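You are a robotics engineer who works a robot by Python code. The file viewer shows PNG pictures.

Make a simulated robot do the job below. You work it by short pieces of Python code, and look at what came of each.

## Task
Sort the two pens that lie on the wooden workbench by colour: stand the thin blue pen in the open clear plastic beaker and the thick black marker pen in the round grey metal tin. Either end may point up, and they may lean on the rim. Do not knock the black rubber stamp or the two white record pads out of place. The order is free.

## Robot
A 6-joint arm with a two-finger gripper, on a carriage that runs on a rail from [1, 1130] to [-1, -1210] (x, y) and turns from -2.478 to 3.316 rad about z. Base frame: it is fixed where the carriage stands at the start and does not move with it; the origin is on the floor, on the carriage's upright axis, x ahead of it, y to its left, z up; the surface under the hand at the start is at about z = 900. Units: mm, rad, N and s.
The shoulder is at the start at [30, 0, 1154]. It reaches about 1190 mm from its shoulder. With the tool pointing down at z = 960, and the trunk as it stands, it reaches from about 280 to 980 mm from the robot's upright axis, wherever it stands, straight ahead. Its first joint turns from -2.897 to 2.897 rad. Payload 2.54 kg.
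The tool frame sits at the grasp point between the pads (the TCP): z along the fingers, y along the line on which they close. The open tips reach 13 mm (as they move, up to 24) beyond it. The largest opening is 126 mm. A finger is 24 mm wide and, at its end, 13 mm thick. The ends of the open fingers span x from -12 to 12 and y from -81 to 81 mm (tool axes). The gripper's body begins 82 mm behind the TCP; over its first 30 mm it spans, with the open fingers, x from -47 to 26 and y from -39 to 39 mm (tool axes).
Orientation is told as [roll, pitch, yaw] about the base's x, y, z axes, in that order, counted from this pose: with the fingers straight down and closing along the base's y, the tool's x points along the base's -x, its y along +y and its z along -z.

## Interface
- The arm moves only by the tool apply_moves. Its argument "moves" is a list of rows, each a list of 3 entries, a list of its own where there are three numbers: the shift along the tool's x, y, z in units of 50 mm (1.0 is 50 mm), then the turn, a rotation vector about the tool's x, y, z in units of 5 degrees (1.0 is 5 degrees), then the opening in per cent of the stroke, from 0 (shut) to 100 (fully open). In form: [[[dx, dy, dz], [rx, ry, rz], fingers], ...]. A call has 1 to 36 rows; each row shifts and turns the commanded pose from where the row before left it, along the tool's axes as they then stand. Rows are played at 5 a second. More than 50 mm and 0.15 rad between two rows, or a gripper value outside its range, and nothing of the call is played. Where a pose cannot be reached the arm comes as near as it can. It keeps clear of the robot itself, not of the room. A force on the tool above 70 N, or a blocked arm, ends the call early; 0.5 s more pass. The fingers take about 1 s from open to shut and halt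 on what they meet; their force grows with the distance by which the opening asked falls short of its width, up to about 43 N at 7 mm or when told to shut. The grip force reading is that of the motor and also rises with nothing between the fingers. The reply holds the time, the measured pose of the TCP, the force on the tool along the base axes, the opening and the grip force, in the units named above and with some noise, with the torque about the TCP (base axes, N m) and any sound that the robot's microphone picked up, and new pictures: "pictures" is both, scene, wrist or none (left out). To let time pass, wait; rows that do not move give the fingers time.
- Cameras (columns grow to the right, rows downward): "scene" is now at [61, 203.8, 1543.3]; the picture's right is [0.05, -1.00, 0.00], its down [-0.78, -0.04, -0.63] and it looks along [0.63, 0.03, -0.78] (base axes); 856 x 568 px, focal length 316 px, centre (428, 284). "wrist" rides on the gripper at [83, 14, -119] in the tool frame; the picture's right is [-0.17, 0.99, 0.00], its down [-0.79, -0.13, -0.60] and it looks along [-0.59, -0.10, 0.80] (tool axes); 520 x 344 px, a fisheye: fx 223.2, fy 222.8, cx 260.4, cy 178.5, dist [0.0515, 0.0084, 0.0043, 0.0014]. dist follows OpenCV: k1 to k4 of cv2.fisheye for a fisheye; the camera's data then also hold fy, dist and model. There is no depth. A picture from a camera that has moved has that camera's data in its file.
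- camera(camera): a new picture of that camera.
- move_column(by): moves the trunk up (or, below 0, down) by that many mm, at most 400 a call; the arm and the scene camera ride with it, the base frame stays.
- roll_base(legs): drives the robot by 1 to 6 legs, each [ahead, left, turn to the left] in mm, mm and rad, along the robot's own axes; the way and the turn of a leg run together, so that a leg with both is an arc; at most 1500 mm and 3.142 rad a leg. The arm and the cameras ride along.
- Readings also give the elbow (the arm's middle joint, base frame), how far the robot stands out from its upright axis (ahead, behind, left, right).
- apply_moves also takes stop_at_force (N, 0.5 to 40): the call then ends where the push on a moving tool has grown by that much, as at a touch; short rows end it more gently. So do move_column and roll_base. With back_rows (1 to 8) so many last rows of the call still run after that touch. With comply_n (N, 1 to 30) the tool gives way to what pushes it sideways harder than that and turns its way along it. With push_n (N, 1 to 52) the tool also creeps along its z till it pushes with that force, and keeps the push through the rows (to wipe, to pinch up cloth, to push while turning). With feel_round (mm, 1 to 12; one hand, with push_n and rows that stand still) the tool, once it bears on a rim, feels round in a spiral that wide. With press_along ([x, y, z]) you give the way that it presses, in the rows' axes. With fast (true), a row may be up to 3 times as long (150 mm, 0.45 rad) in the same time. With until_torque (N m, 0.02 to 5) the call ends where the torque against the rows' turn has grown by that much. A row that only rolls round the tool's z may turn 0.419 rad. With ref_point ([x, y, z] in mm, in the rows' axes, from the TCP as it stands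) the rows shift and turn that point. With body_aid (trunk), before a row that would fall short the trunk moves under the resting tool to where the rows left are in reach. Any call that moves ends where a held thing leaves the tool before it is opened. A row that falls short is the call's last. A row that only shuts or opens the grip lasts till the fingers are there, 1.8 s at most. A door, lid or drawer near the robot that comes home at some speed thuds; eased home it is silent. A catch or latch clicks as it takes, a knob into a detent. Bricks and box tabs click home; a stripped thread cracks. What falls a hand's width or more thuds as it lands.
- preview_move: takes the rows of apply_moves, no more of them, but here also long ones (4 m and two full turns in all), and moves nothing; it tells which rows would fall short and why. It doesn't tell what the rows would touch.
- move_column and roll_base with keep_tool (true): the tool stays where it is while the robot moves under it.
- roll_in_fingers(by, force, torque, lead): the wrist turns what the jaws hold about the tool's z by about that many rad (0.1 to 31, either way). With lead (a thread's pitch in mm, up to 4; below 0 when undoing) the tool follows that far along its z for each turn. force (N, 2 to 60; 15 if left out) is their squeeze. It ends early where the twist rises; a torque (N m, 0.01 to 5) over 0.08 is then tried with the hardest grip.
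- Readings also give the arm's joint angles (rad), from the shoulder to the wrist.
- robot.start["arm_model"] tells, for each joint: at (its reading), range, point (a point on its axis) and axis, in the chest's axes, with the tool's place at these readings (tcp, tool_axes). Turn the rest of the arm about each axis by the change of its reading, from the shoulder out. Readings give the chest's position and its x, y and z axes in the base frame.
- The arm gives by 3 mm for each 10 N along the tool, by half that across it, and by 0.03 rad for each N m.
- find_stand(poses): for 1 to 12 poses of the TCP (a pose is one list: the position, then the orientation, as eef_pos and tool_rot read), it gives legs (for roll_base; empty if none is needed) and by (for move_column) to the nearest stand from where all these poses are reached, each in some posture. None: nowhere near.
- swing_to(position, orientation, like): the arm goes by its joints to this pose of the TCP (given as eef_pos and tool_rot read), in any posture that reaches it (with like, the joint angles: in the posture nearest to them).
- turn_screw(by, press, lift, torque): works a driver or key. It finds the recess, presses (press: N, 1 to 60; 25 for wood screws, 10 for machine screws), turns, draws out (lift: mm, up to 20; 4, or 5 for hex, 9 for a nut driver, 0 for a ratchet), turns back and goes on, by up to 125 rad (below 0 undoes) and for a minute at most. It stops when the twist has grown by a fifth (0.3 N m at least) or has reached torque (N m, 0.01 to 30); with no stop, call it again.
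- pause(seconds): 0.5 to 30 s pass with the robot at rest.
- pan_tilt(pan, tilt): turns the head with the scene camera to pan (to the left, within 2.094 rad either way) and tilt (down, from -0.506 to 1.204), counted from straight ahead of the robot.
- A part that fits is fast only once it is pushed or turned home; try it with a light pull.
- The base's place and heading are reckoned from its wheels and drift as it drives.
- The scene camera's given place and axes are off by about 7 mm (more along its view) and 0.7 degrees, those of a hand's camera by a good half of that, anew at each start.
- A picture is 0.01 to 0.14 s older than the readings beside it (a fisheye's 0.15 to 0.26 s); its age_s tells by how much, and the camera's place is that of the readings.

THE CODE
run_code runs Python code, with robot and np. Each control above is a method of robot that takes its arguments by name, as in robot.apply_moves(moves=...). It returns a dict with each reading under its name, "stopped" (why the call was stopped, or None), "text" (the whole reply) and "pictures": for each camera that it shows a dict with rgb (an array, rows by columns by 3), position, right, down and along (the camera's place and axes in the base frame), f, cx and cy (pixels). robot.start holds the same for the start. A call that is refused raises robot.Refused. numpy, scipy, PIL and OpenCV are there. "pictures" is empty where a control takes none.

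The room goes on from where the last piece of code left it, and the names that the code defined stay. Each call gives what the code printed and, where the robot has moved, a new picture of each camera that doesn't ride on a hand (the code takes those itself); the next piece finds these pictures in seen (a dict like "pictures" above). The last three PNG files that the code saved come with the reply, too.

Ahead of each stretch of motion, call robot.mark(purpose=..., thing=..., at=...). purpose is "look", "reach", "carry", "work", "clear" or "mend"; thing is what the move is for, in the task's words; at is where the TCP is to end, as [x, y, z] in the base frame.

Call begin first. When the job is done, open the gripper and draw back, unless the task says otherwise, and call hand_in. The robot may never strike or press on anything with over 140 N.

Request:
begin()

```text
The code runs in /workdir/runs/start0.
time: 0.0
eef_pos: [404.0, -68.1, 1276.5]
tool_rot: [0.001, 0.0, 0.0]
contact_force: [-0.3, -0.6, -0.1]
torque: [0.0, 0.02, 0.0]
grip_width: 124.9
gripper_force: 0.1
joint angles: [0.182, -0.286, 0.0, 1.745, 0.0, 1.571, -0.182]
elbow: [-91.7, 22.1, 1580.7]
trunk travel left (down, up): [-374.0, 116.0]
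robot x, y, heading: [-1.1, 1.1, -0.005]
stands out: [451.0, 238.0, 1360.0, 1440.0]
chest position: [1.2, 0.2, 1153.7]
chest axes: [[1.0, 0.0, 0.0], [0.0, 1.0, 0.0], [0.0, 0.0, 1.0]]
head pan, tilt: [0.047, 0.894]
at 0 s; pictures: scene
```

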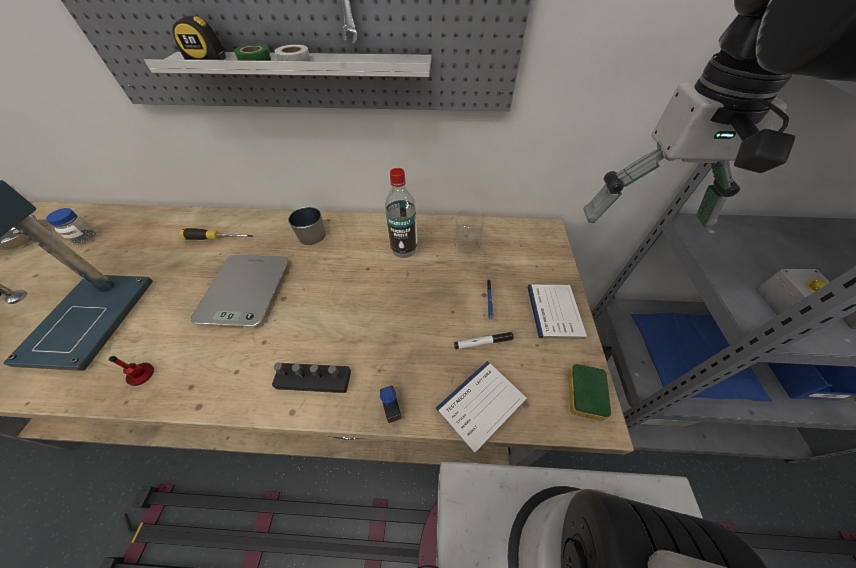

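```python
import numpy as np, cv2, json
from PIL import Image
print({k:v for k,v in robot.start.items() if k not in('pictures','text')})
s=robot.camera(camera='scene')
print(s.keys())
P=s['pictures']['scene']
print({k:v for k,v in P.items() if k!='rgb'})
w=robot.camera(camera='wrist')
W=w['pictures']['wrist']
print({k:v for k,v in W.items() if k!='rgb'})
Image.fromarray(W['rgb']).resize((1040,688),Image.LANCZOS).save('w.png')
im=Image.fromarray(P['rgb'])
im.crop((420,190,640,380)).resize((1100,950),Image.LANCZOS).save('c1.png')
im.crop((260,150,500,290)).resize((1200,700),Image.LANCZOS).save('c2.png')
```

```text
{'stopped': None, 'time': 0.0, 'eef_pos': [404.0, -68.1, 1276.5], 'tool_rot': [0.001, 0.0, 0.0], 'contact_force': [-0.3, -0.6, -0.1], 'torque': [0.0, 0.02, 0.0], 'grip_width': 124.9, 'gripper_force': 0.1, 'joint angles': [0.182, -0.286, 0.0, 1.745, 0.0, 1.571, -0.182], 'elbow': [-91.7, 22.1, 1580.7], 'trunk travel left (down, up)': [-374.0, 116.0], 'robot x, y, heading': [-1.1, 1.1, -0.005], 'stands out': [451.0, 238.0, 1360.0, 1440.0], 'chest position': [1.2, 0.2, 1153.7], 'chest axes': [[1.0, 0.0, 0.0], [0.0, 1.0, 0.0], [0.0, 0.0, 1.0]], 'head pan, tilt': [0.047, 0.894], 'arm_model': {'at': [0.18064, -0.28606, 0.0, 1.74446, 0.0, 1.5708, -0.18064], 'range': [[-2.86234, 2.86234], [-0.90757, 1.46608], [0.0, 0.0], [0.48869, 2.9147], [-2.86234, 2.86234], [-2.00713, 2.00713], [-3.00197, 3.00197]], 'point': [[30.0, 0.0, -178.0], [30.0, 0.0, 0.0], [-7.2, 6.8, 128.7], [-94.1, 22.7, 429.0], [305.8, -50.4, 357.7], [404.2, -68.4, 357.7], [404.2, -68.4, 292.7]], 'axis': [[0.0, 0.0, -1.0], [0.0, 0.0, 0.0], [0.0, 0.0, 0.0], [0.0, 0.0, 0.0], [0.9837, -0.1797, 0.0], [0.1797, 0.9837, -0.0001], [0.0, -0.0001, -1.0]], 'slides': [False, False, False, False, False, False, False],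 'tcp': [404.2, -68.4, 122.0], 'tool_axes': [[-1.0, 0.0, 0.0], [0.0, 1.0, -0.0001], [0.0, -0.0001, -1.0]]}}
dict_keys(['stopped', 'text', 'taken', 'pictures'])
{'position': array([  61. ,  203.8, 1543.3]), 'right': array([ 0.0476, -0.9989,  0.    ]), 'down': array([-0.778 , -0.037 , -0.6272]), 'along': array([ 0.6265,  0.0298, -0.7789]), 'f': 316.3, 'cx': 428.0, 'cy': 284.0, 'age_s': 0.037}
{'position': array([ 321.4,  -54. , 1395.8]), 'right': array([1.653e-01, 9.863e-01, 4.000e-04]), 'down': array([ 0.7913, -0.133 ,  0.5968]), 'along': array([ 0.5886, -0.0983, -0.8024]), 'f': 223.2, 'cx': 260.4, 'cy': 178.5, 'fy': 222.8, 'dist': array([0.0515, 0.0084, 0.0043, 0.0014]), 'model': 'fisheye', 'age_s': 0.194}
at 0 s; pictures: w.png, c1.png, c2.png
```

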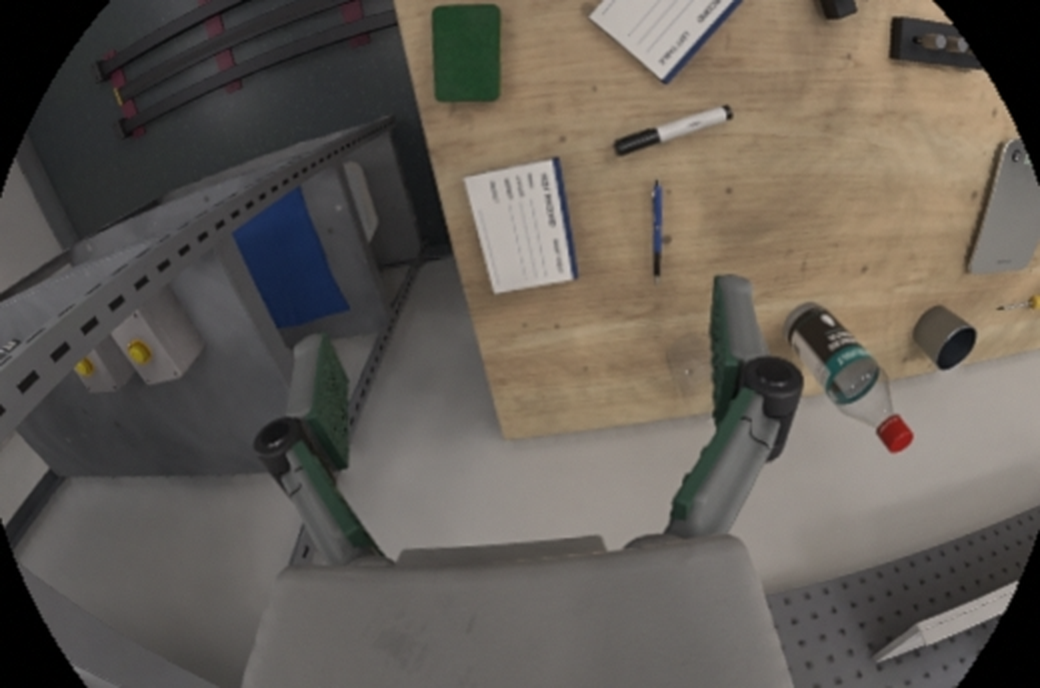

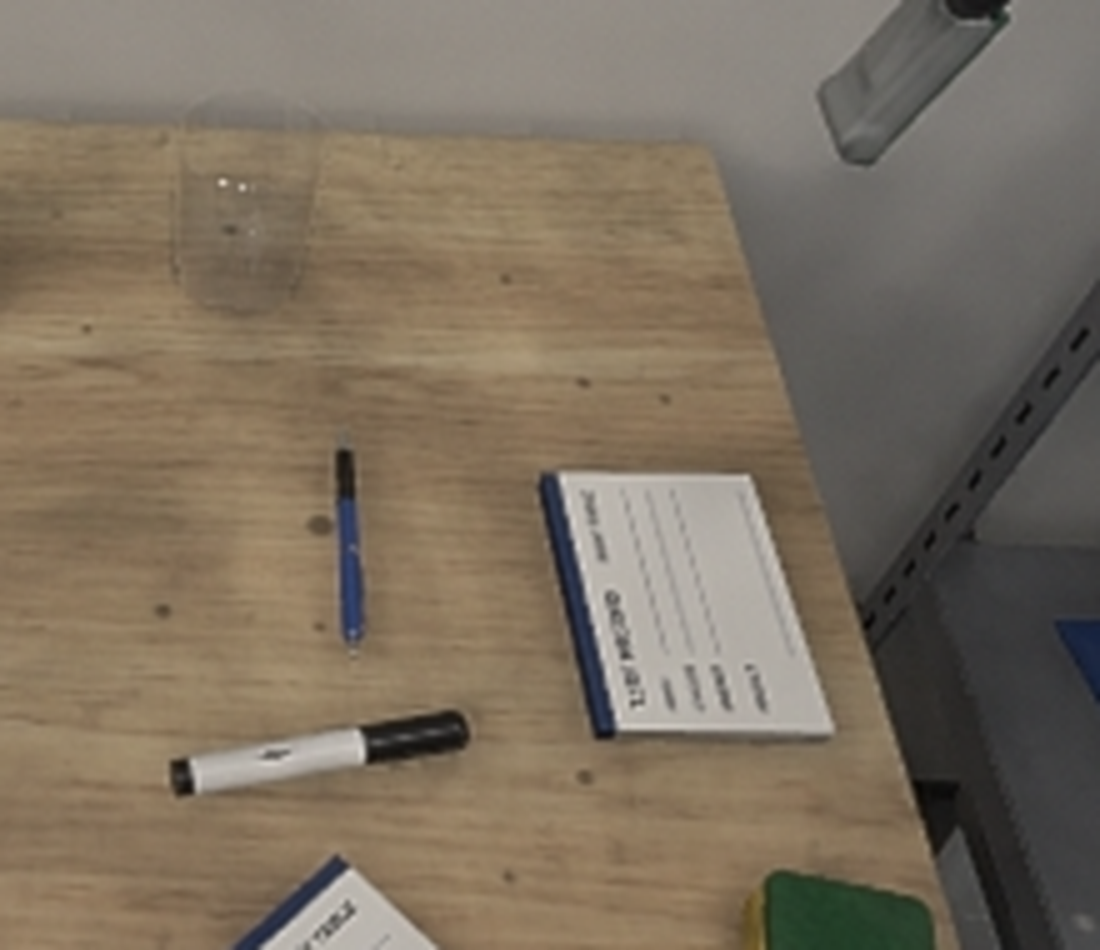

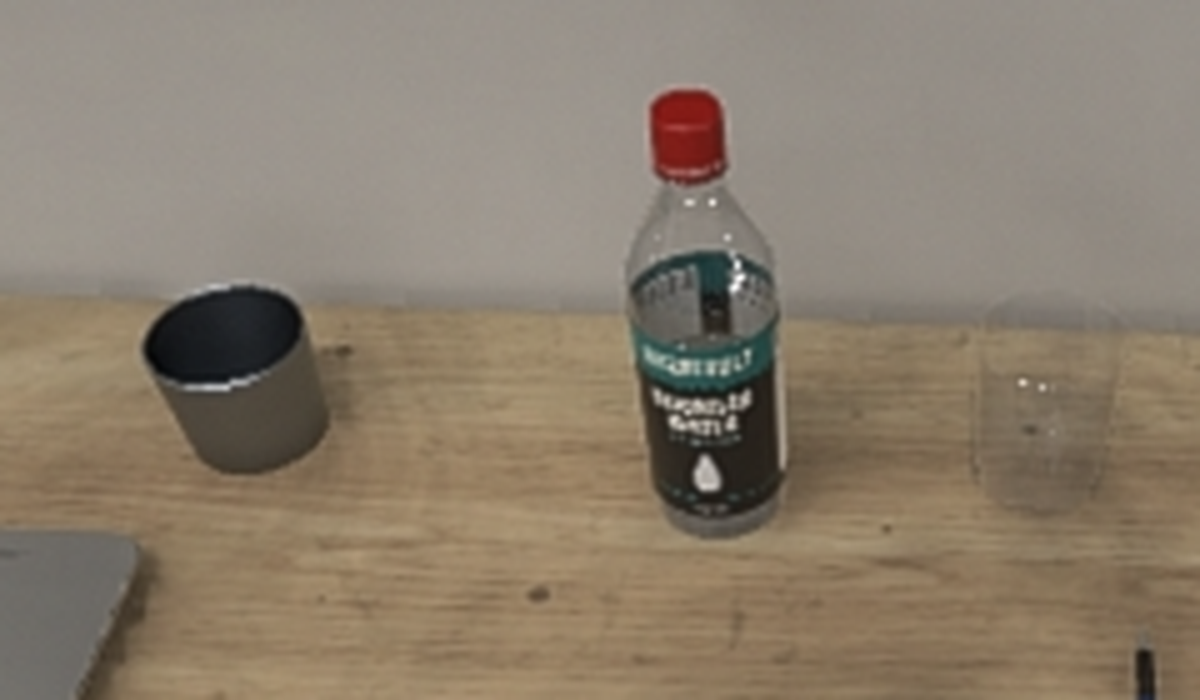

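```python
from scipy.spatial.transform import Rotation as Rot
def avg(cam,n=8):
    ps=[robot.camera(camera=cam)['pictures'][cam] for _ in range(n)]
    p=dict(ps[-1]); p['rgb']=np.mean([q['rgb'].astype(float) for q in ps],0)
    for k in ('position','right','down','along'): p[k]=np.mean([q[k] for q in ps],0)
    return p
def ray(p,u,v):
    if p.get('model')=='fisheye':
        K=np.array([[p['f'],0,p['cx']],[0,p['fy'],p['cy']],[0,0,1]])
        x,y=cv2.fisheye.undistortPoints(np.array([[[u,v]]],float),K,np.array(p['dist'],float))[0,0]
    else: x,y=(u-p['cx'])/p['f'],(v-p['cy'])/p['f']
    d=x*p['right']+y*p['down']+p['along']; return d/np.linalg.norm(d)
def proj(p,X):
    X=np.atleast_2d(np.array(X,float))-p['position']
    c=np.c_[X@p['right'],X@p['down'],X@p['along']]
    if p.get('model')=='fisheye':
        r=np.hypot(c[:,0],c[:,1]); th=np.arctan2(r,c[:,2]); k=p['dist']
        td=th*(1+k[0]*th**2+k[1]*th**4+k[2]*th**6+k[3]*th**8)
        return np.c_[p['cx']+p['f']*td*c[:,0]/r,p['cy']+p['fy']*td*c[:,1]/r]
    return np.c_[p['cx']+p['f']*c[:,0]/c[:,2],p['cy']+p['f']*c[:,1]/c[:,2]]
def onz(p,u,v,z):
    d=ray(p,u,v); return p['position']+d*(z-p['position'][2])/d[2]
def tri(obs):
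    A=np.zeros((3,3));b=np.zeros(3)
    for p,u,v in obs:
        d=ray(p,u,v);M=np.eye(3)-np.outer(d,d);A+=M;b+=M@p['position']
    X=np.linalg.solve(A,b)
    return X,[round(float(np.linalg.norm(np.cross(X-p['position'],ray(p,u,v)))),1) for p,u,v in obs]
def crop(p,box,s,name,gain=None,pts=None,grid=10):
    x0,y0,x1,y1=box
    a=np.array(p['rgb'],float)[y0:y1,x0:x1]
    if gain: 
        a=(a-a.mean((0,1)))*gain+128
    a=cv2.resize(a,None,fx=s,fy=s,interpolation=cv2.INTER_CUBIC).clip(0,255).astype(np.uint8).copy()
    f=lambda u,v:(int(round((u-x0+.5)*s-.5)),int(round((v-y0+.5)*s-.5)))
    for u in range(-(-x0//grid)*grid,x1,grid):
        cv2.line(a,(f(u,0)[0],0),(f(u,0)[0],8),(255,255,0),1);cv2.putText(a,str(u),(f(u,0)[0]-12,22),0,.4,(255,255,0),1)
    for v in range(-(-y0//grid)*grid,y1,grid):
        cv2.line(a,(0,f(0,v)[1]),(8,f(0,v)[1]),(255,255,0),1);cv2.putText(a,str(v),(10,f(0,v)[1]+4),0,.4,(255,255,0),1)
    if pts is not None:
        for u,v in pts: cv2.circle(a,f(u,v),1,(255,0,0),-1)
    Image.fromarray(a).save(name)
S0=avg('scene',12);W0=avg('wrist',12)
crop(S0,(440,200,500,265),14,'a.png',gain=4)
crop(W0,(290,40,380,150),9,'b.png')
crop(S0,(445,268,525,358),11,'c.png')
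```

```text
at 0 s; pictures: a.png, b.png, c.png
```

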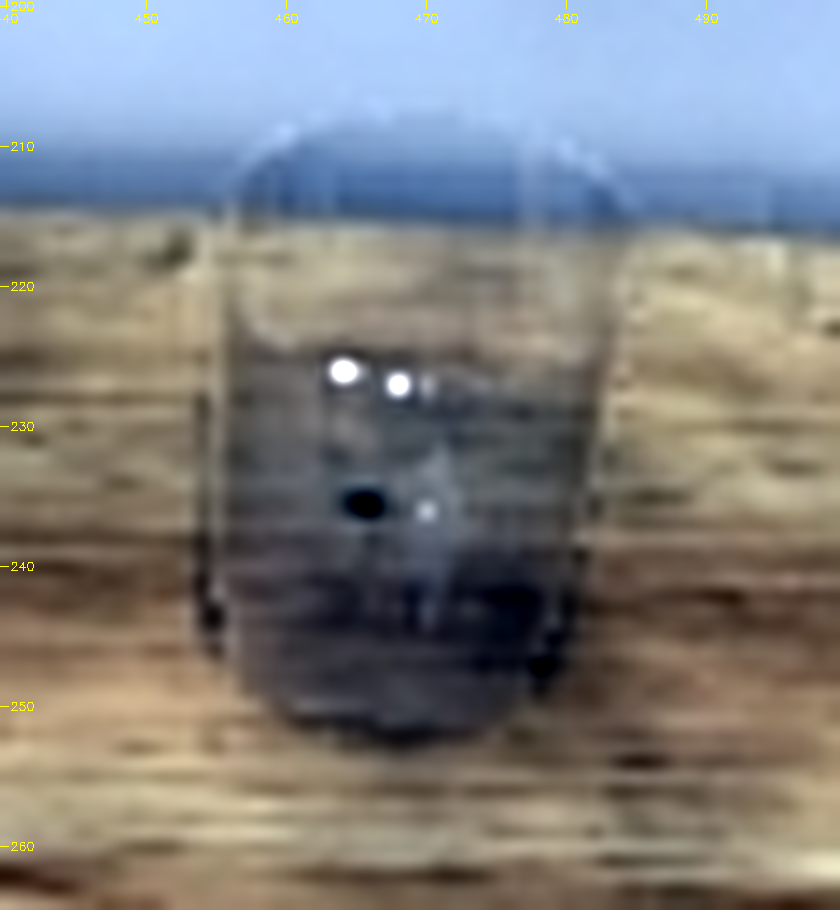

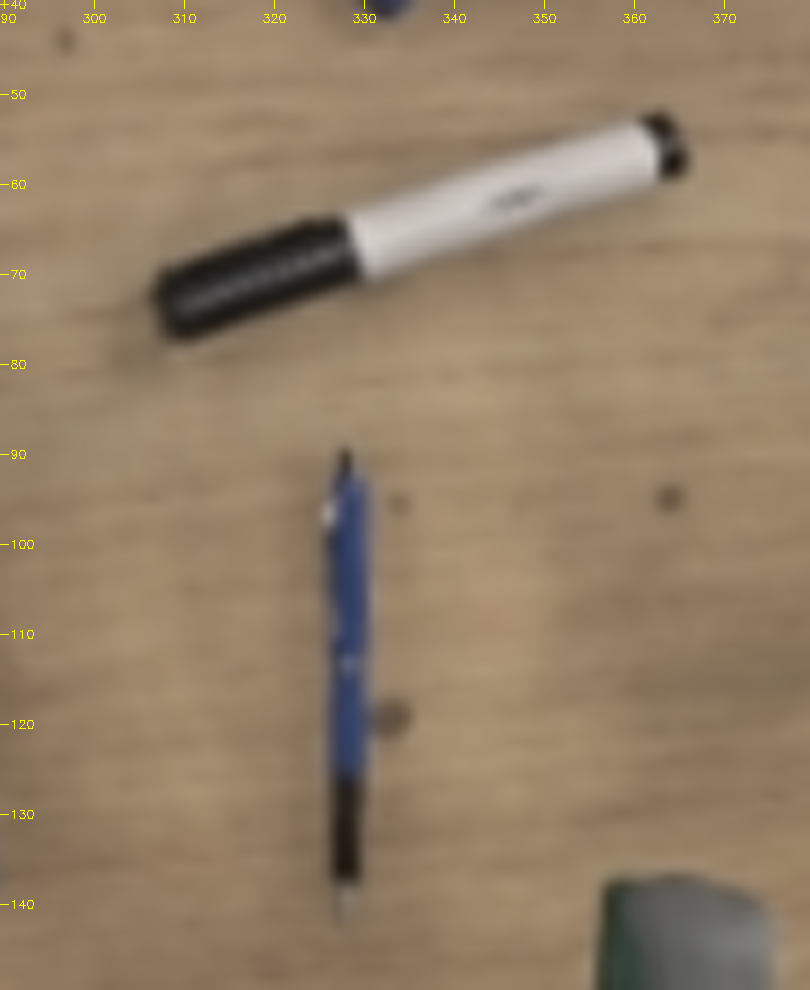

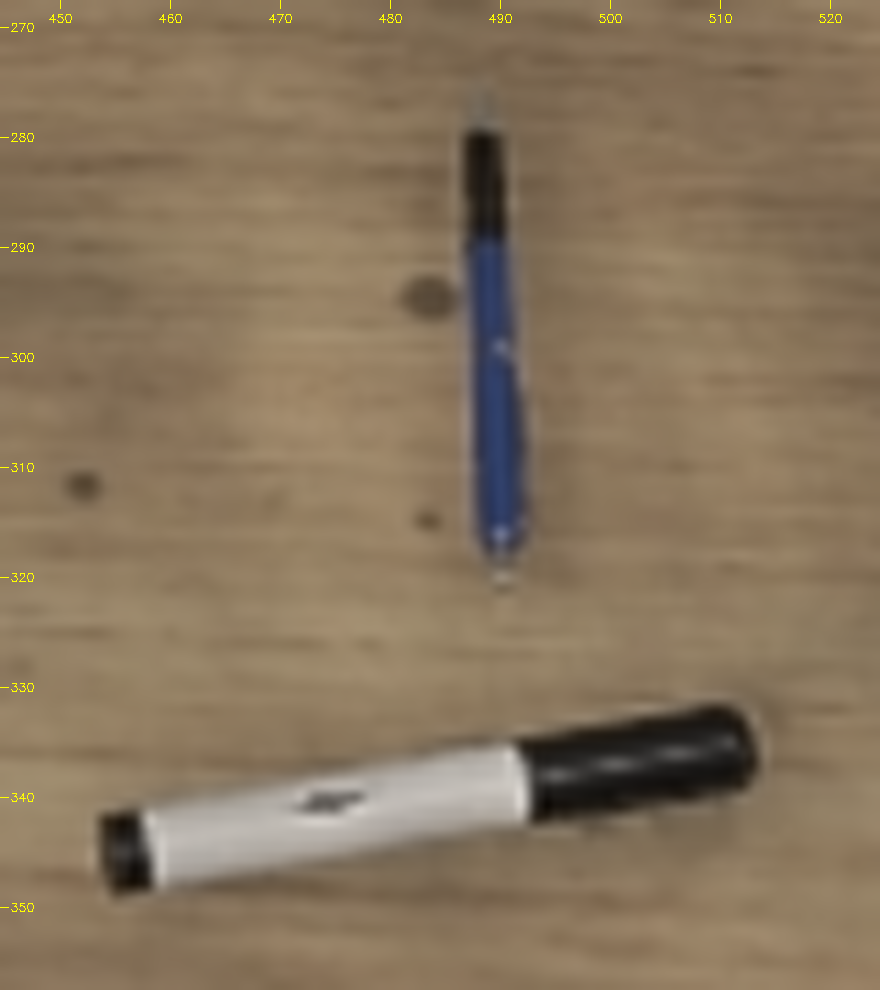

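```python
np.set_printoptions(precision=1,suppress=True)
pairs={'knot1':((483.5,294.6),(332.8,119.3)),'knot2':((452.1,311.7),(363.9,94.9)),'knot3':((483.4,314.8),(333.8,95.5)),
'pen_btn':((490.2,321.3),(327.9,89.5)),'pen_blk_end':((488.4,279.4),(328,137.6)),'pen_blk_blue':((488.7,289.2),(328.1,126)),'pen_tip':((488.2,275),(328,142.5)),
'mk_tail':((454,345.2),(365.3,55.3)),'mk_mid':((492,338.5),(328.8,67.2)),'mk_cap':((513.4,335),(306.8,74.3))}
for k,(a,b) in pairs.items():
    print(k,*tri([(S0,*a),(W0,*b)]),onz(S0,*a,900),onz(W0,*b,900))
crop(S0,(280,198,340,252),15,'a.png')
crop(W0,(320,140,500,240),6,'b.png',gain=2,grid=20)
crop(S0,(370,160,440,265),9,'c.png')
```

```text
knot1 [536.9  86.2 912. ] [4.2, 4.2] [550.6  85.8 900. ] [538.2  86.9 900. ]
knot2 [484.  164.2 909.5] [4.0, 4.0] [494.6 165.6 900. ] [483.6 165.6 900. ]
knot3 [478.5  90.  910.5] [3.7, 3.7] [489.2  89.9 900. ] [478.6  90.6 900. ]
pen_btn [461.9  75.8 911.1] [2.5, 2.5] [471.4  74.8 900. ] [462.9  77.1 900. ]
pen_blk_end [581.1  72.  918.5] [4.4, 4.4] [601.6  69.7 900. ] [586.6  74.1 900. ]
pen_blk_blue [550.7  73.1 916.8] [4.3, 4.3] [568.7  71.3 900. ] [554.6  74.8 900. ]
pen_tip [594.2  71.7 919.9] [4.7, 4.7] [616.9  69.2 900. ] [600.7  74.  900. ]
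mk_tail [390.2 161.  920.4] [3.1, 3.1] [403.9 161.3 900. ] [390.6 167.8 900. ]
mk_mid [410.   77.3 922.5] [2.6, 2.6] [425.1  74.2 900. ] [412.   81.7 900. ]
mk_cap [420.3  29.2 923.8] [2.8, 2.8] [436.7  24.1 900. ] [423.   31.5 900. ]
at 0 s; pictures: a.png, b.png, c.png
```

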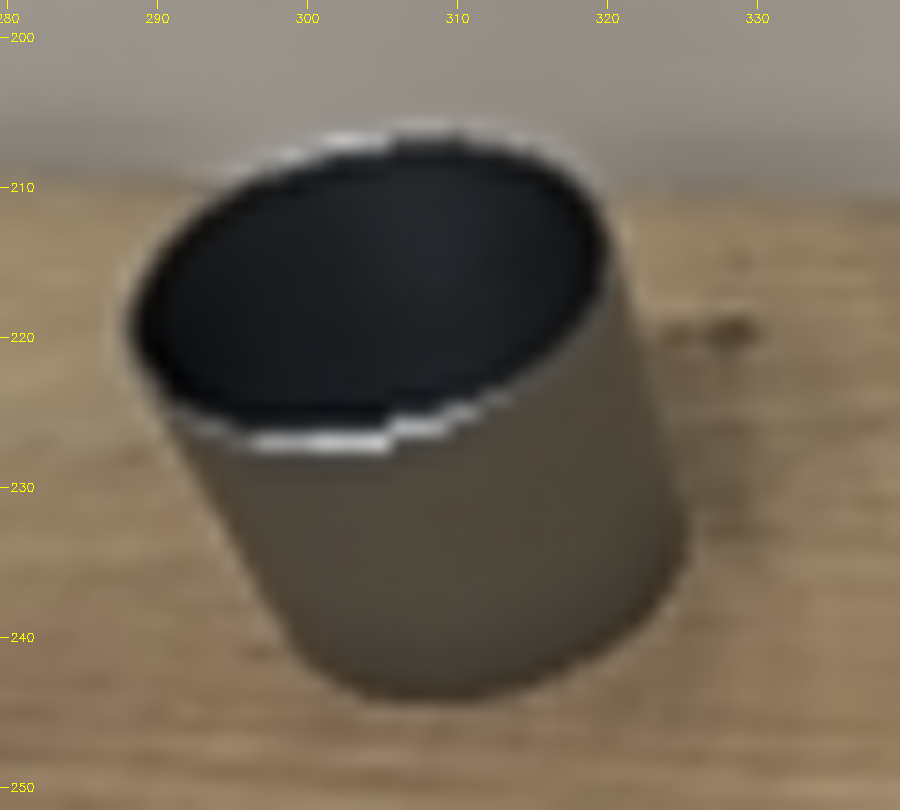

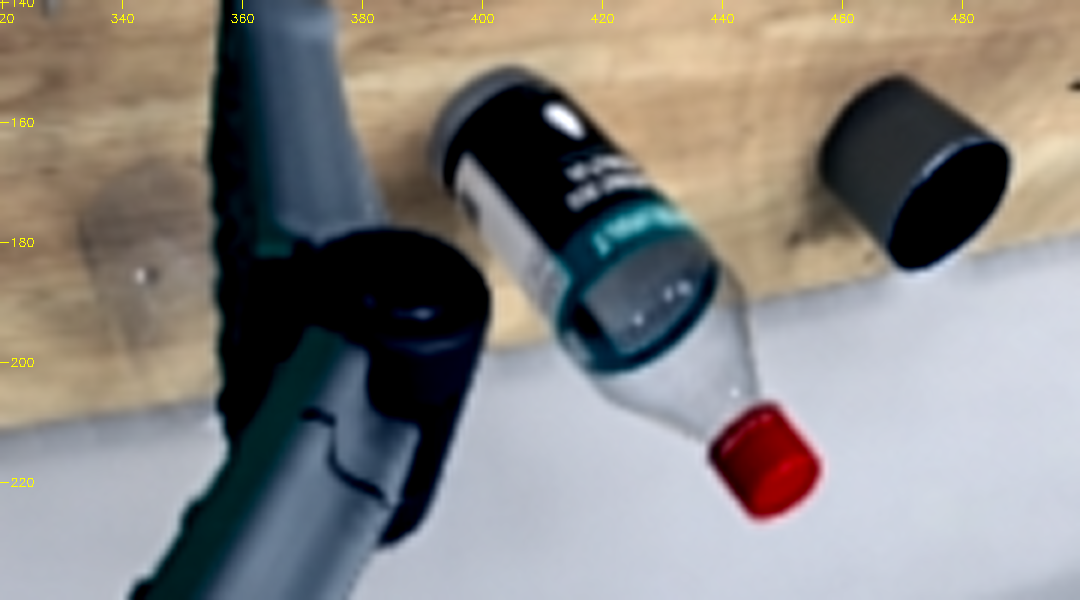

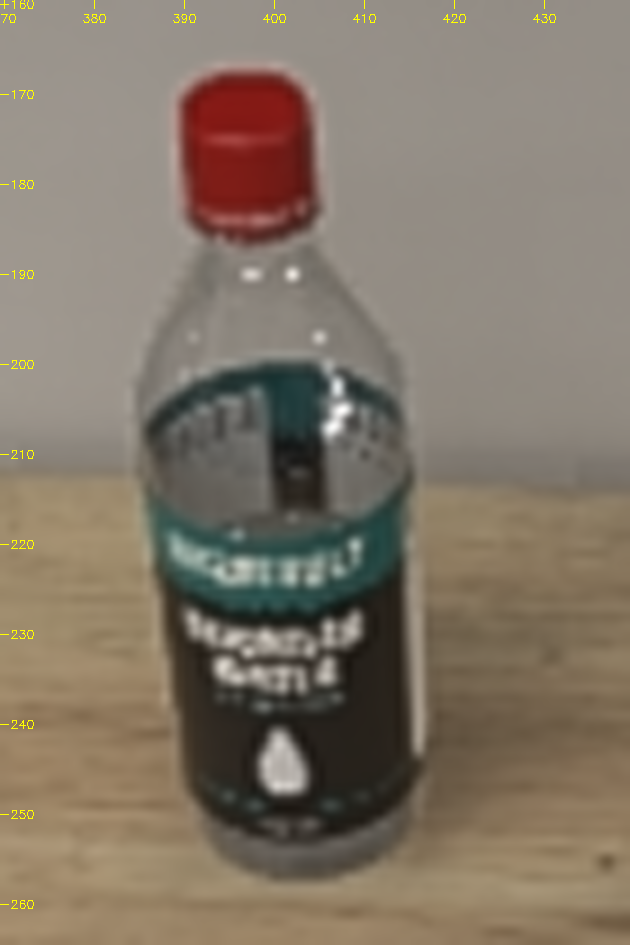

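```python
from scipy.optimize import least_squares
def circ(c,r,z,n=360):
    t=np.linspace(0,2*np.pi,n); return np.c_[c[0]+r*np.cos(t),c[1]+r*np.sin(t),np.full(n,z)]
def dcurve(p,X,pts):
    q=proj(p,X); out=[]
    a=q[:-1];b=q[1:];ab=b-a;cen=q.mean(0)
    for pt in pts:
        t=(((pt-a)*ab).sum(1)/(ab**2).sum(1)).clip(0,1);n=a+ab*t[:,None];d=np.linalg.norm(n-pt,axis=1);i=d.argmin()
        out.append(d[i]*np.sign(np.linalg.norm(pt-cen)-np.linalg.norm(n[i]-cen)))
    return out
def fitcyl(p,top,bot,zb,x0,same=True):
    def f(x):
        rb=x[2] if same else x[4]
        return dcurve(p,circ(x[:2],x[2],zb+x[3]),np.array(top,float))+dcurve(p,circ(x[:2],rb,zb),np.array(bot,float))
    r=least_squares(f,x0,diff_step=1e-3);return r.x,np.abs(r.fun).max()
tt=[(287.7,219),(308,206),(320.6,214),(302,227),(295,210),(315,223),(291,224.5),(317,208.5)];tb=[(308,244.4),(300,241.5),(320,240.5),(325.4,234)]
bt=[(468,207.5),(460,209),(480,210),(484.5,216),(455.5,216),(458,223),(470,226.5)];bb=[(468,253),(460,251),(476,250.5),(454.5,244),(480,245)]
for zb in(900,910):
    print('tin',fitcyl(S0,tt,tb,zb,[750,570,40,80]))
    print('beaker',fitcyl(S0,bt,bb,zb,[750,120,38,100,35],False))
    print('tinW',fitcyl(W0,[(484,162.7),(488,167),(472,184.6),(467.6,178),(475,166.5),(483,178)],[(456,166),(461,156),(468,152)],zb,[750,570,40,80]))
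    print('wall',onz(S0,562,218,zb),onz(S0,330,210.5,zb),'edge',onz(S0,633,450,zb),onz(S0,300,426,zb))
    print('bottle base front',onz(S0,403,257,zb))
print('cap',tri([(S0,396.8,171.5),(W0,450,220.5)]))
print('tin rim c',tri([(S0,304.2,216.5),(W0,477.8,173.6)]))
print('shelf', [ (S0['position']+ray(S0,u,v)*(x-61)/ray(S0,u,v)[0]) for u,v,x in [(511,110,860),(132,103,860),(431,76,790),(150,72,790)]])
for nm,uv in dict(padA=[(528,284),(570,285),(586,337),(539,337)],padB=[(488,361),(527,398),(475,452),(436,408)],stamp=[(393,420)],scale=[(289,257),(258,325)],sponge=[(572,366),(608,418)]).items(): print(nm,[onz(S0,*a,910) for a in uv])
print(robot.start['text'])
```

```text
tin (array([756.8, 588.4,  45.3,  63.9]), np.float64(0.7671783690169667))
beaker (array([734.6, 122.9,  40.1,  98.2,  37.3]), np.float64(0.6865448012287027))
tinW (array([734. , 582.9,  44. ,  66. ]), np.float64(0.3822061256920005))
wall [ 864.1 -179.   900. ] [866.2 557.3 900. ] edge [ 205.6 -166.   900. ] [217.5 457.  900. ]
bottle base front [672.2 303.  900. ]
tin (array([746. , 582.4,  44.6,  62.9]), np.float64(0.7672349534328449))
beaker (array([724.2, 124.2,  39.5,  96.7,  36.7]), np.float64(0.6865396358761485))
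tinW (array([725.6, 570.1,  43.1,  64.6]), np.float64(0.38239152702240087))
wall [ 851.6 -173.1  910. ] [853.7 551.8 910. ] edge [ 203.3 -160.3  910. ] [215.1 453.1 910. ]
bottle base front [662.7 301.5 910. ]
cap (array([ 689. ,  302.7, 1148.7]), [5.2, 5.2])
tin rim c (array([731.7, 576.3, 975.9]), [6.5, 6.5])
shelf [array([ 860. ,   45.1, 1218.4]), array([ 860. ,  970.6, 1216.6]), array([ 790. ,  232.4, 1308.7]), array([ 790. ,  818.4, 1307. ])]
padA [array([582.6, -28.7, 910. ]), array([ 584.4, -135.8,  910. ]), array([ 433.5, -136.8,  910. ]), array([428.4, -30.4, 910. ])]
padB [array([364.3,  89.1, 910. ]), array([288.5,  17.2, 910. ]), array([186.5, 125. , 910. ]), array([260.4, 197.6, 910. ])]
stamp [array([234.2, 278.9, 910. ])]
scale [array([647.7, 615.8, 910. ]), array([429.2, 617.5, 910. ])]
sponge [array([361.3, -88.5, 910. ]), array([ 257.4, -132.3,  910. ])]
time: 0.0
eef_pos: [404.0, -68.1, 1276.5]
tool_rot: [0.001, 0.0, 0.0]
contact_force: [-0.3, -0.6, -0.1]
torque: [0.0, 0.02, 0.0]
grip_width: 124.9
gripper_force: 0.1
joint angles: [0.182, -0.286, 0.0, 1.745, 0.0, 1.571, -0.182]
elbow: [-91.7, 22.1, 1580.7]
trunk travel left (down, up): [-374.0, 116.0]
robot x, y, heading: [-1.1, 1.1, -0.005]
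stands out: [451.0, 238.0, 1360.0, 1440.0]
chest position: [1.2, 0.2, 1153.7]
chest axes: [[1.0, 0.0, 0.0], [0.0, 1.0, 0.0], [0.0, 0.0, 1.0]]
head pan, tilt: [0.047, 0.894]
at 0 s; pictures: none, as the robot has not moved
```

```python
crop(S0,(575,150,745,240),6,'a.png',grid=20)
crop(W0,(120,130,410,290),4,'b.png',grid=20)
R0=np.diag([-1.,1,-1])
def ori(a,yaw,roll=0): return (Rot.from_euler('xyz',[roll,-a,yaw],degrees=True).as_matrix())@R0
def R_of(r): return Rot.from_euler('xyz',r['tool_rot']).as_matrix()@R0
def rpy(R): return Rot.from_matrix(R@R0.T).as_euler('xyz')
AM=robot.start['arm_model']; idx=[0,1,3,4,5,6]
ax=np.array(AM['axis'],float); ax[1]=ax[3]=[0.1797,0.9837,0]
def fk(q,chest=np.array([1.2,.2,1153.7])):
    R=np.eye(3);t=np.zeros(3);pts=[]
    for j,i in enumerate(idx):
        p=np.array(AM['point'][i]);Ri=Rot.from_rotvec(ax[i]*(q[j]-AM['at'][i])).as_matrix()
        pts.append(R@p+t+chest)
        t=R@(p-Ri@p)+t;R=R@Ri
    return R@np.array(AM['tcp'])+t+chest,R@np.array(AM['tool_axes']).T,pts
def ik(p,R,q0,**k):
    def f(q):
        a,b,_=fk(q,**k);return np.r_[a-p,300*Rot.from_matrix(b@R.T).as_rotvec(),0.5*(q-q0)]
    return least_squares(f,q0).x
q0=np.array(AM['at'])[idx]
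for nm,p,R in [('pickpen',[590,74,925],ori(-30,0)),('putpen',[710,124,1035],ori(45,10)),('putpen',[710,124,1035],ori(50,10)),('abovepen',[710,124,1140],ori(50,10)),('abovepen',[710,124,1140],ori(60,10)),('pickmk',[395,150,925],ori(-35,103)),('pickmkA',[420,40,925],ori(-35,-77)),('putmk',[725,570,1020],ori(45,39)),('putmk',[725,570,1020],ori(55,39))]:
    q=ik(np.array(p,float),R,q0);print(nm,np.degrees(q),fk(q)[2][2],fk(q)[2][4])
```

```text
pickpen [-6.2 43.4 75.3  3.1 84.8  5.1] [ 336.5   33.5 1478.7] [ 707.9   74.  1129.1]
putpen [-10.4  21.9  99.5  -2.5   7.2   2.8] [ 195.3   30.5 1568.6] [ 545.9   95.  1201.7]
putpen [-10.4  22.1 101.6  49.2  -0.4 -48.9] [ 197.    30.8 1567.9] [ 532.1   92.4 1186.3]
abovepen [-10.5  12.2  99.1  -1.6  12.2   1.9] [ 124.2   17.4 1590.8] [ 532.2   92.6 1291.5]
abovepen [-10.5  12.5 103.5   9.4  -2.5  -9.1] [ 126.6   17.9 1590.2] [ 509.    88.5 1257.9]
pickmk [-40.2  24.1 111.7 -35.7  60.9 -38.6] [ 170.4  117.8 1562. ] [ 364.6  281.7 1118.1]
pickmkA [ 12.4  23.5 112.7  36.8  59.9  39.4] [ 205.3  -37.9 1563.8] [ 450.4  -91.7 1118.1]
putmk [-39.5  43.8  66.2  -1.1  18.5   1.4] [ 270.1  197.1 1476.4] [ 595.5  465.1 1186.7]
putmk [ -39.5   43.5   71.2  173.6   -3.9 -173.3] [ 268.7  196.1 1478. ] [ 574.9  448.6 1155.2]
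at 0 s; pictures: a.png, b.png
```

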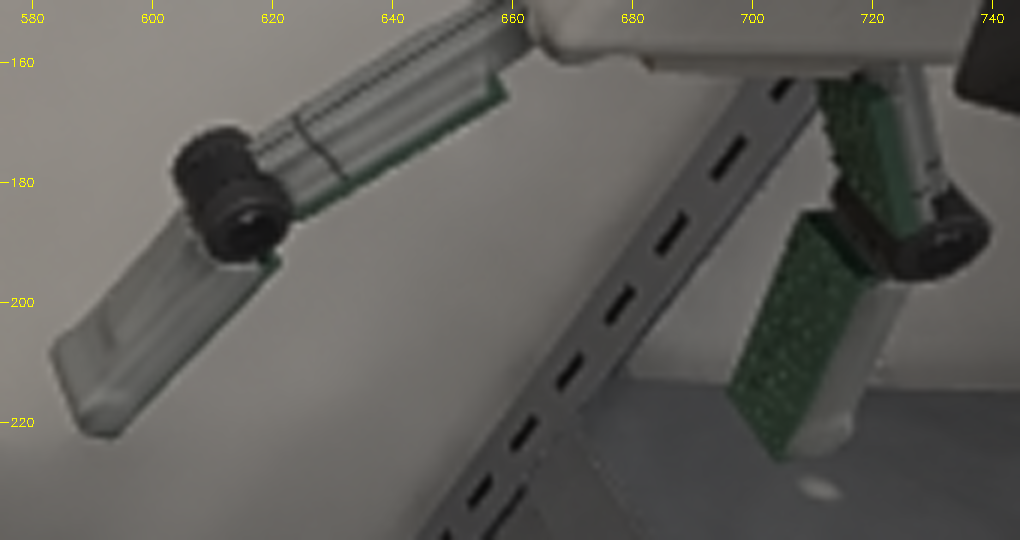

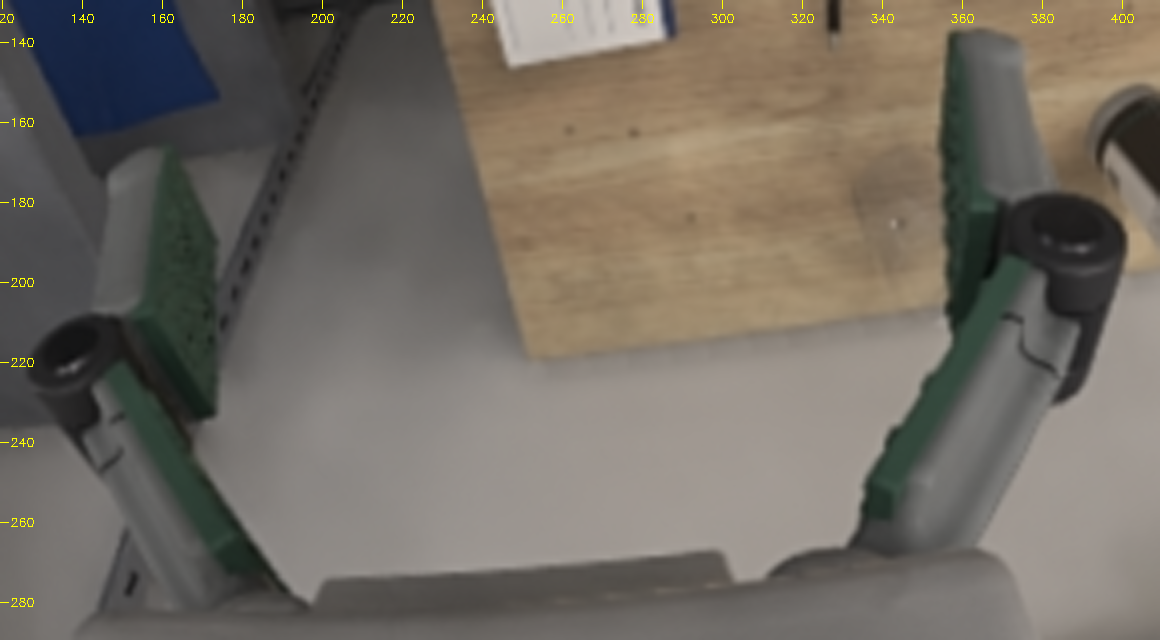

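```python
from scipy.interpolate import PchipInterpolator
CMD={'p':np.array([404.0,-68.1,1276.5]),'e':np.array([0.,0,0]),'g':100.}
LAST=robot.start
def plan(wps,n,ease=True):
    # wps: list of (s, pos, (a,yaw,roll), grip)
    s=[0]+[w[0] for w in wps]
    Y=np.array([np.r_[CMD['p'],CMD['e'],CMD['g']]]+[np.r_[w[1],w[2],w[3]] for w in wps],float)
    f=PchipInterpolator(s,Y); t=np.arange(1,n+1)/n
    if ease: t=t-0.75*np.sin(2*np.pi*t)/(2*np.pi)
    return f(t*s[-1])
def rows_of(Y):
    p=CMD['p'];R=ori(*CMD['e']);rows=[]
    for y in Y:
        R2=ori(*y[3:6])
        rows.append([(R.T@(y[:3]-p)/50).tolist(),(np.degrees(Rot.from_matrix(R.T@R2).as_rotvec())/5).tolist(),float(np.clip(y[6],0,100))]);p=y[:3];R=R2
    return rows
def show(r):
    print({k:r.get(k) for k in('stopped','time','eef_pos','tool_rot','contact_force','torque','grip_width','gripper_force','joint angles','chest position')})
    for l in r['text'].split('\n'):
        if 'sound' in l or 'short' in l: print('!!',l)
def go(Y,**k):
    global LAST
    r=robot.apply_moves(moves=rows_of(Y),**k);LAST=r
    CMD.update(p=Y[-1][:3].copy(),e=Y[-1][3:6].copy(),g=Y[-1][6])
    show(r);print('cmd',CMD)
    return r
def check(Y,verbose=True):
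    q=np.array(LAST['joint angles'])[idx];rows=rows_of(Y)
    print('max step',max(np.linalg.norm(r[0])*50 for r in rows),max(np.linalg.norm(r[1])*5 for r in rows))
    for y in Y:
        q=ik(y[:3],ori(*y[3:6]),q,chest=np.array(LAST['chest position']))
        if verbose: print(y,np.degrees(q))
    print(robot.preview_move(moves=rows)['text'])
Y=plan([(1,[578,74,990],(-22,0,0),30)],14)
check(Y,False)
robot.mark(purpose='reach',thing='thin blue pen',at=[576,74,926])
r=go(Y)
W1=avg('wrist',8);r1=r
Image.fromarray(W1['rgb'].astype(np.uint8)).resize((1300,860),Image.LANCZOS).save('w.png')
```

```text
max step 44.86119518709286 2.7108318112565097
every row is in reach
{'stopped': None, 'time': 3.3, 'eef_pos': [577.9, 75.1, 989.6], 'tool_rot': [-0.002, 0.386, 0.005], 'contact_force': [1.1, 0.3, -0.2], 'torque': [0.02, 0.04, -0.03], 'grip_width': 36.3, 'gripper_force': 0.0, 'joint angles': [-0.117, 0.632, 0.0, 2.409, 0.047, 1.953, 0.122], 'chest position': [1.4, 0.2, 1153.7]}
cmd {'p': array([578.,  74., 990.]), 'e': array([-22.,   0.,   0.]), 'g': np.float64(30.0)}
at 3 s; pictures: scene, w.png
```

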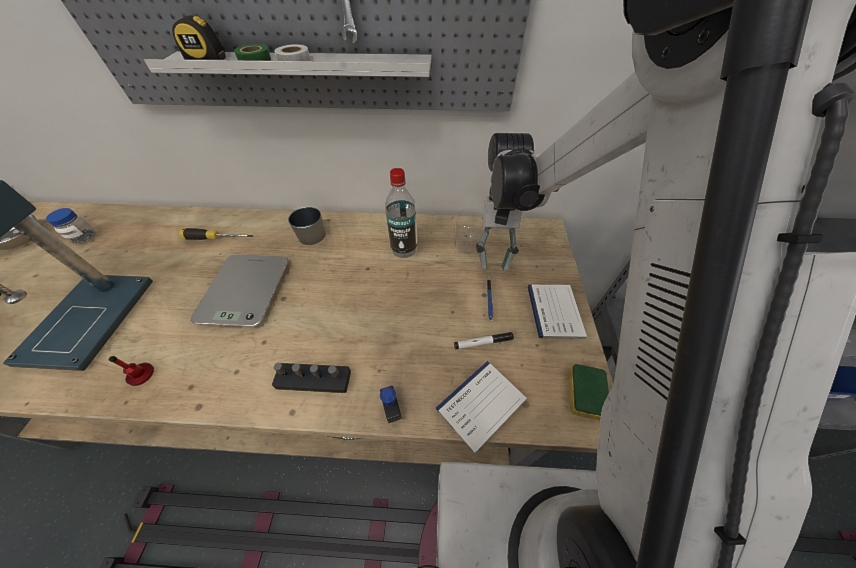

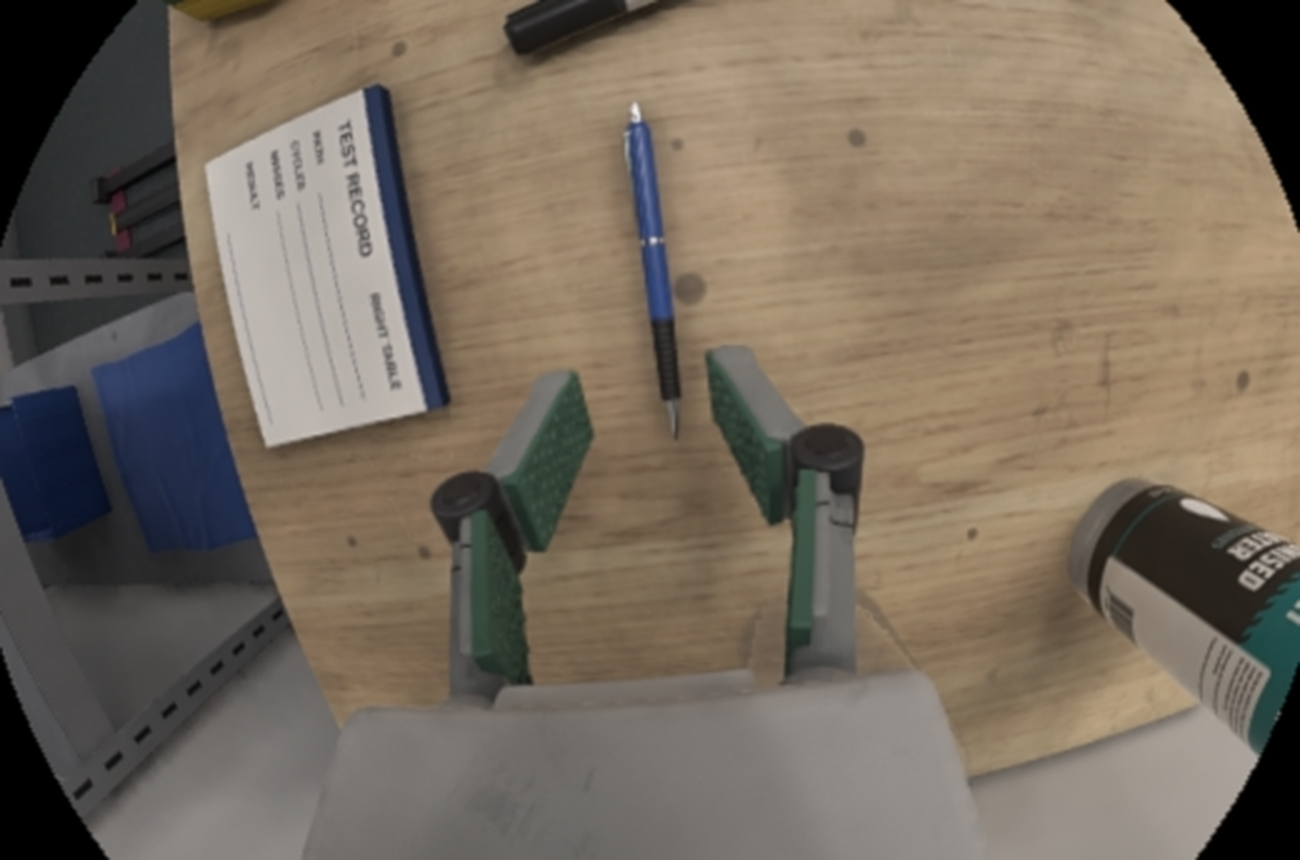

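```python
S1=avg('scene',8)
crop(W1,(190,110,340,230),8,'a.png')
crop(W1,(190,0,360,130),7,'b.png')
crop(S1,(460,215,535,290),12,'c.png')
print({k:v for k,v in W1.items() if k!='rgb'})
```

```text
{'position': array([ 546.6,   88.4, 1131.4]), 'right': array([ 0.1,  1. , -0.1]), 'down': array([ 1. , -0.1,  0.3]), 'along': array([ 0.2, -0.1, -1. ]), 'f': 223.2, 'cx': 260.4, 'cy': 178.5, 'fy': 222.8, 'dist': array([0.1, 0. , 0. , 0. ]), 'model': 'fisheye', 'age_s': 0.185}
at 3 s; pictures: a.png, b.png, c.png
```

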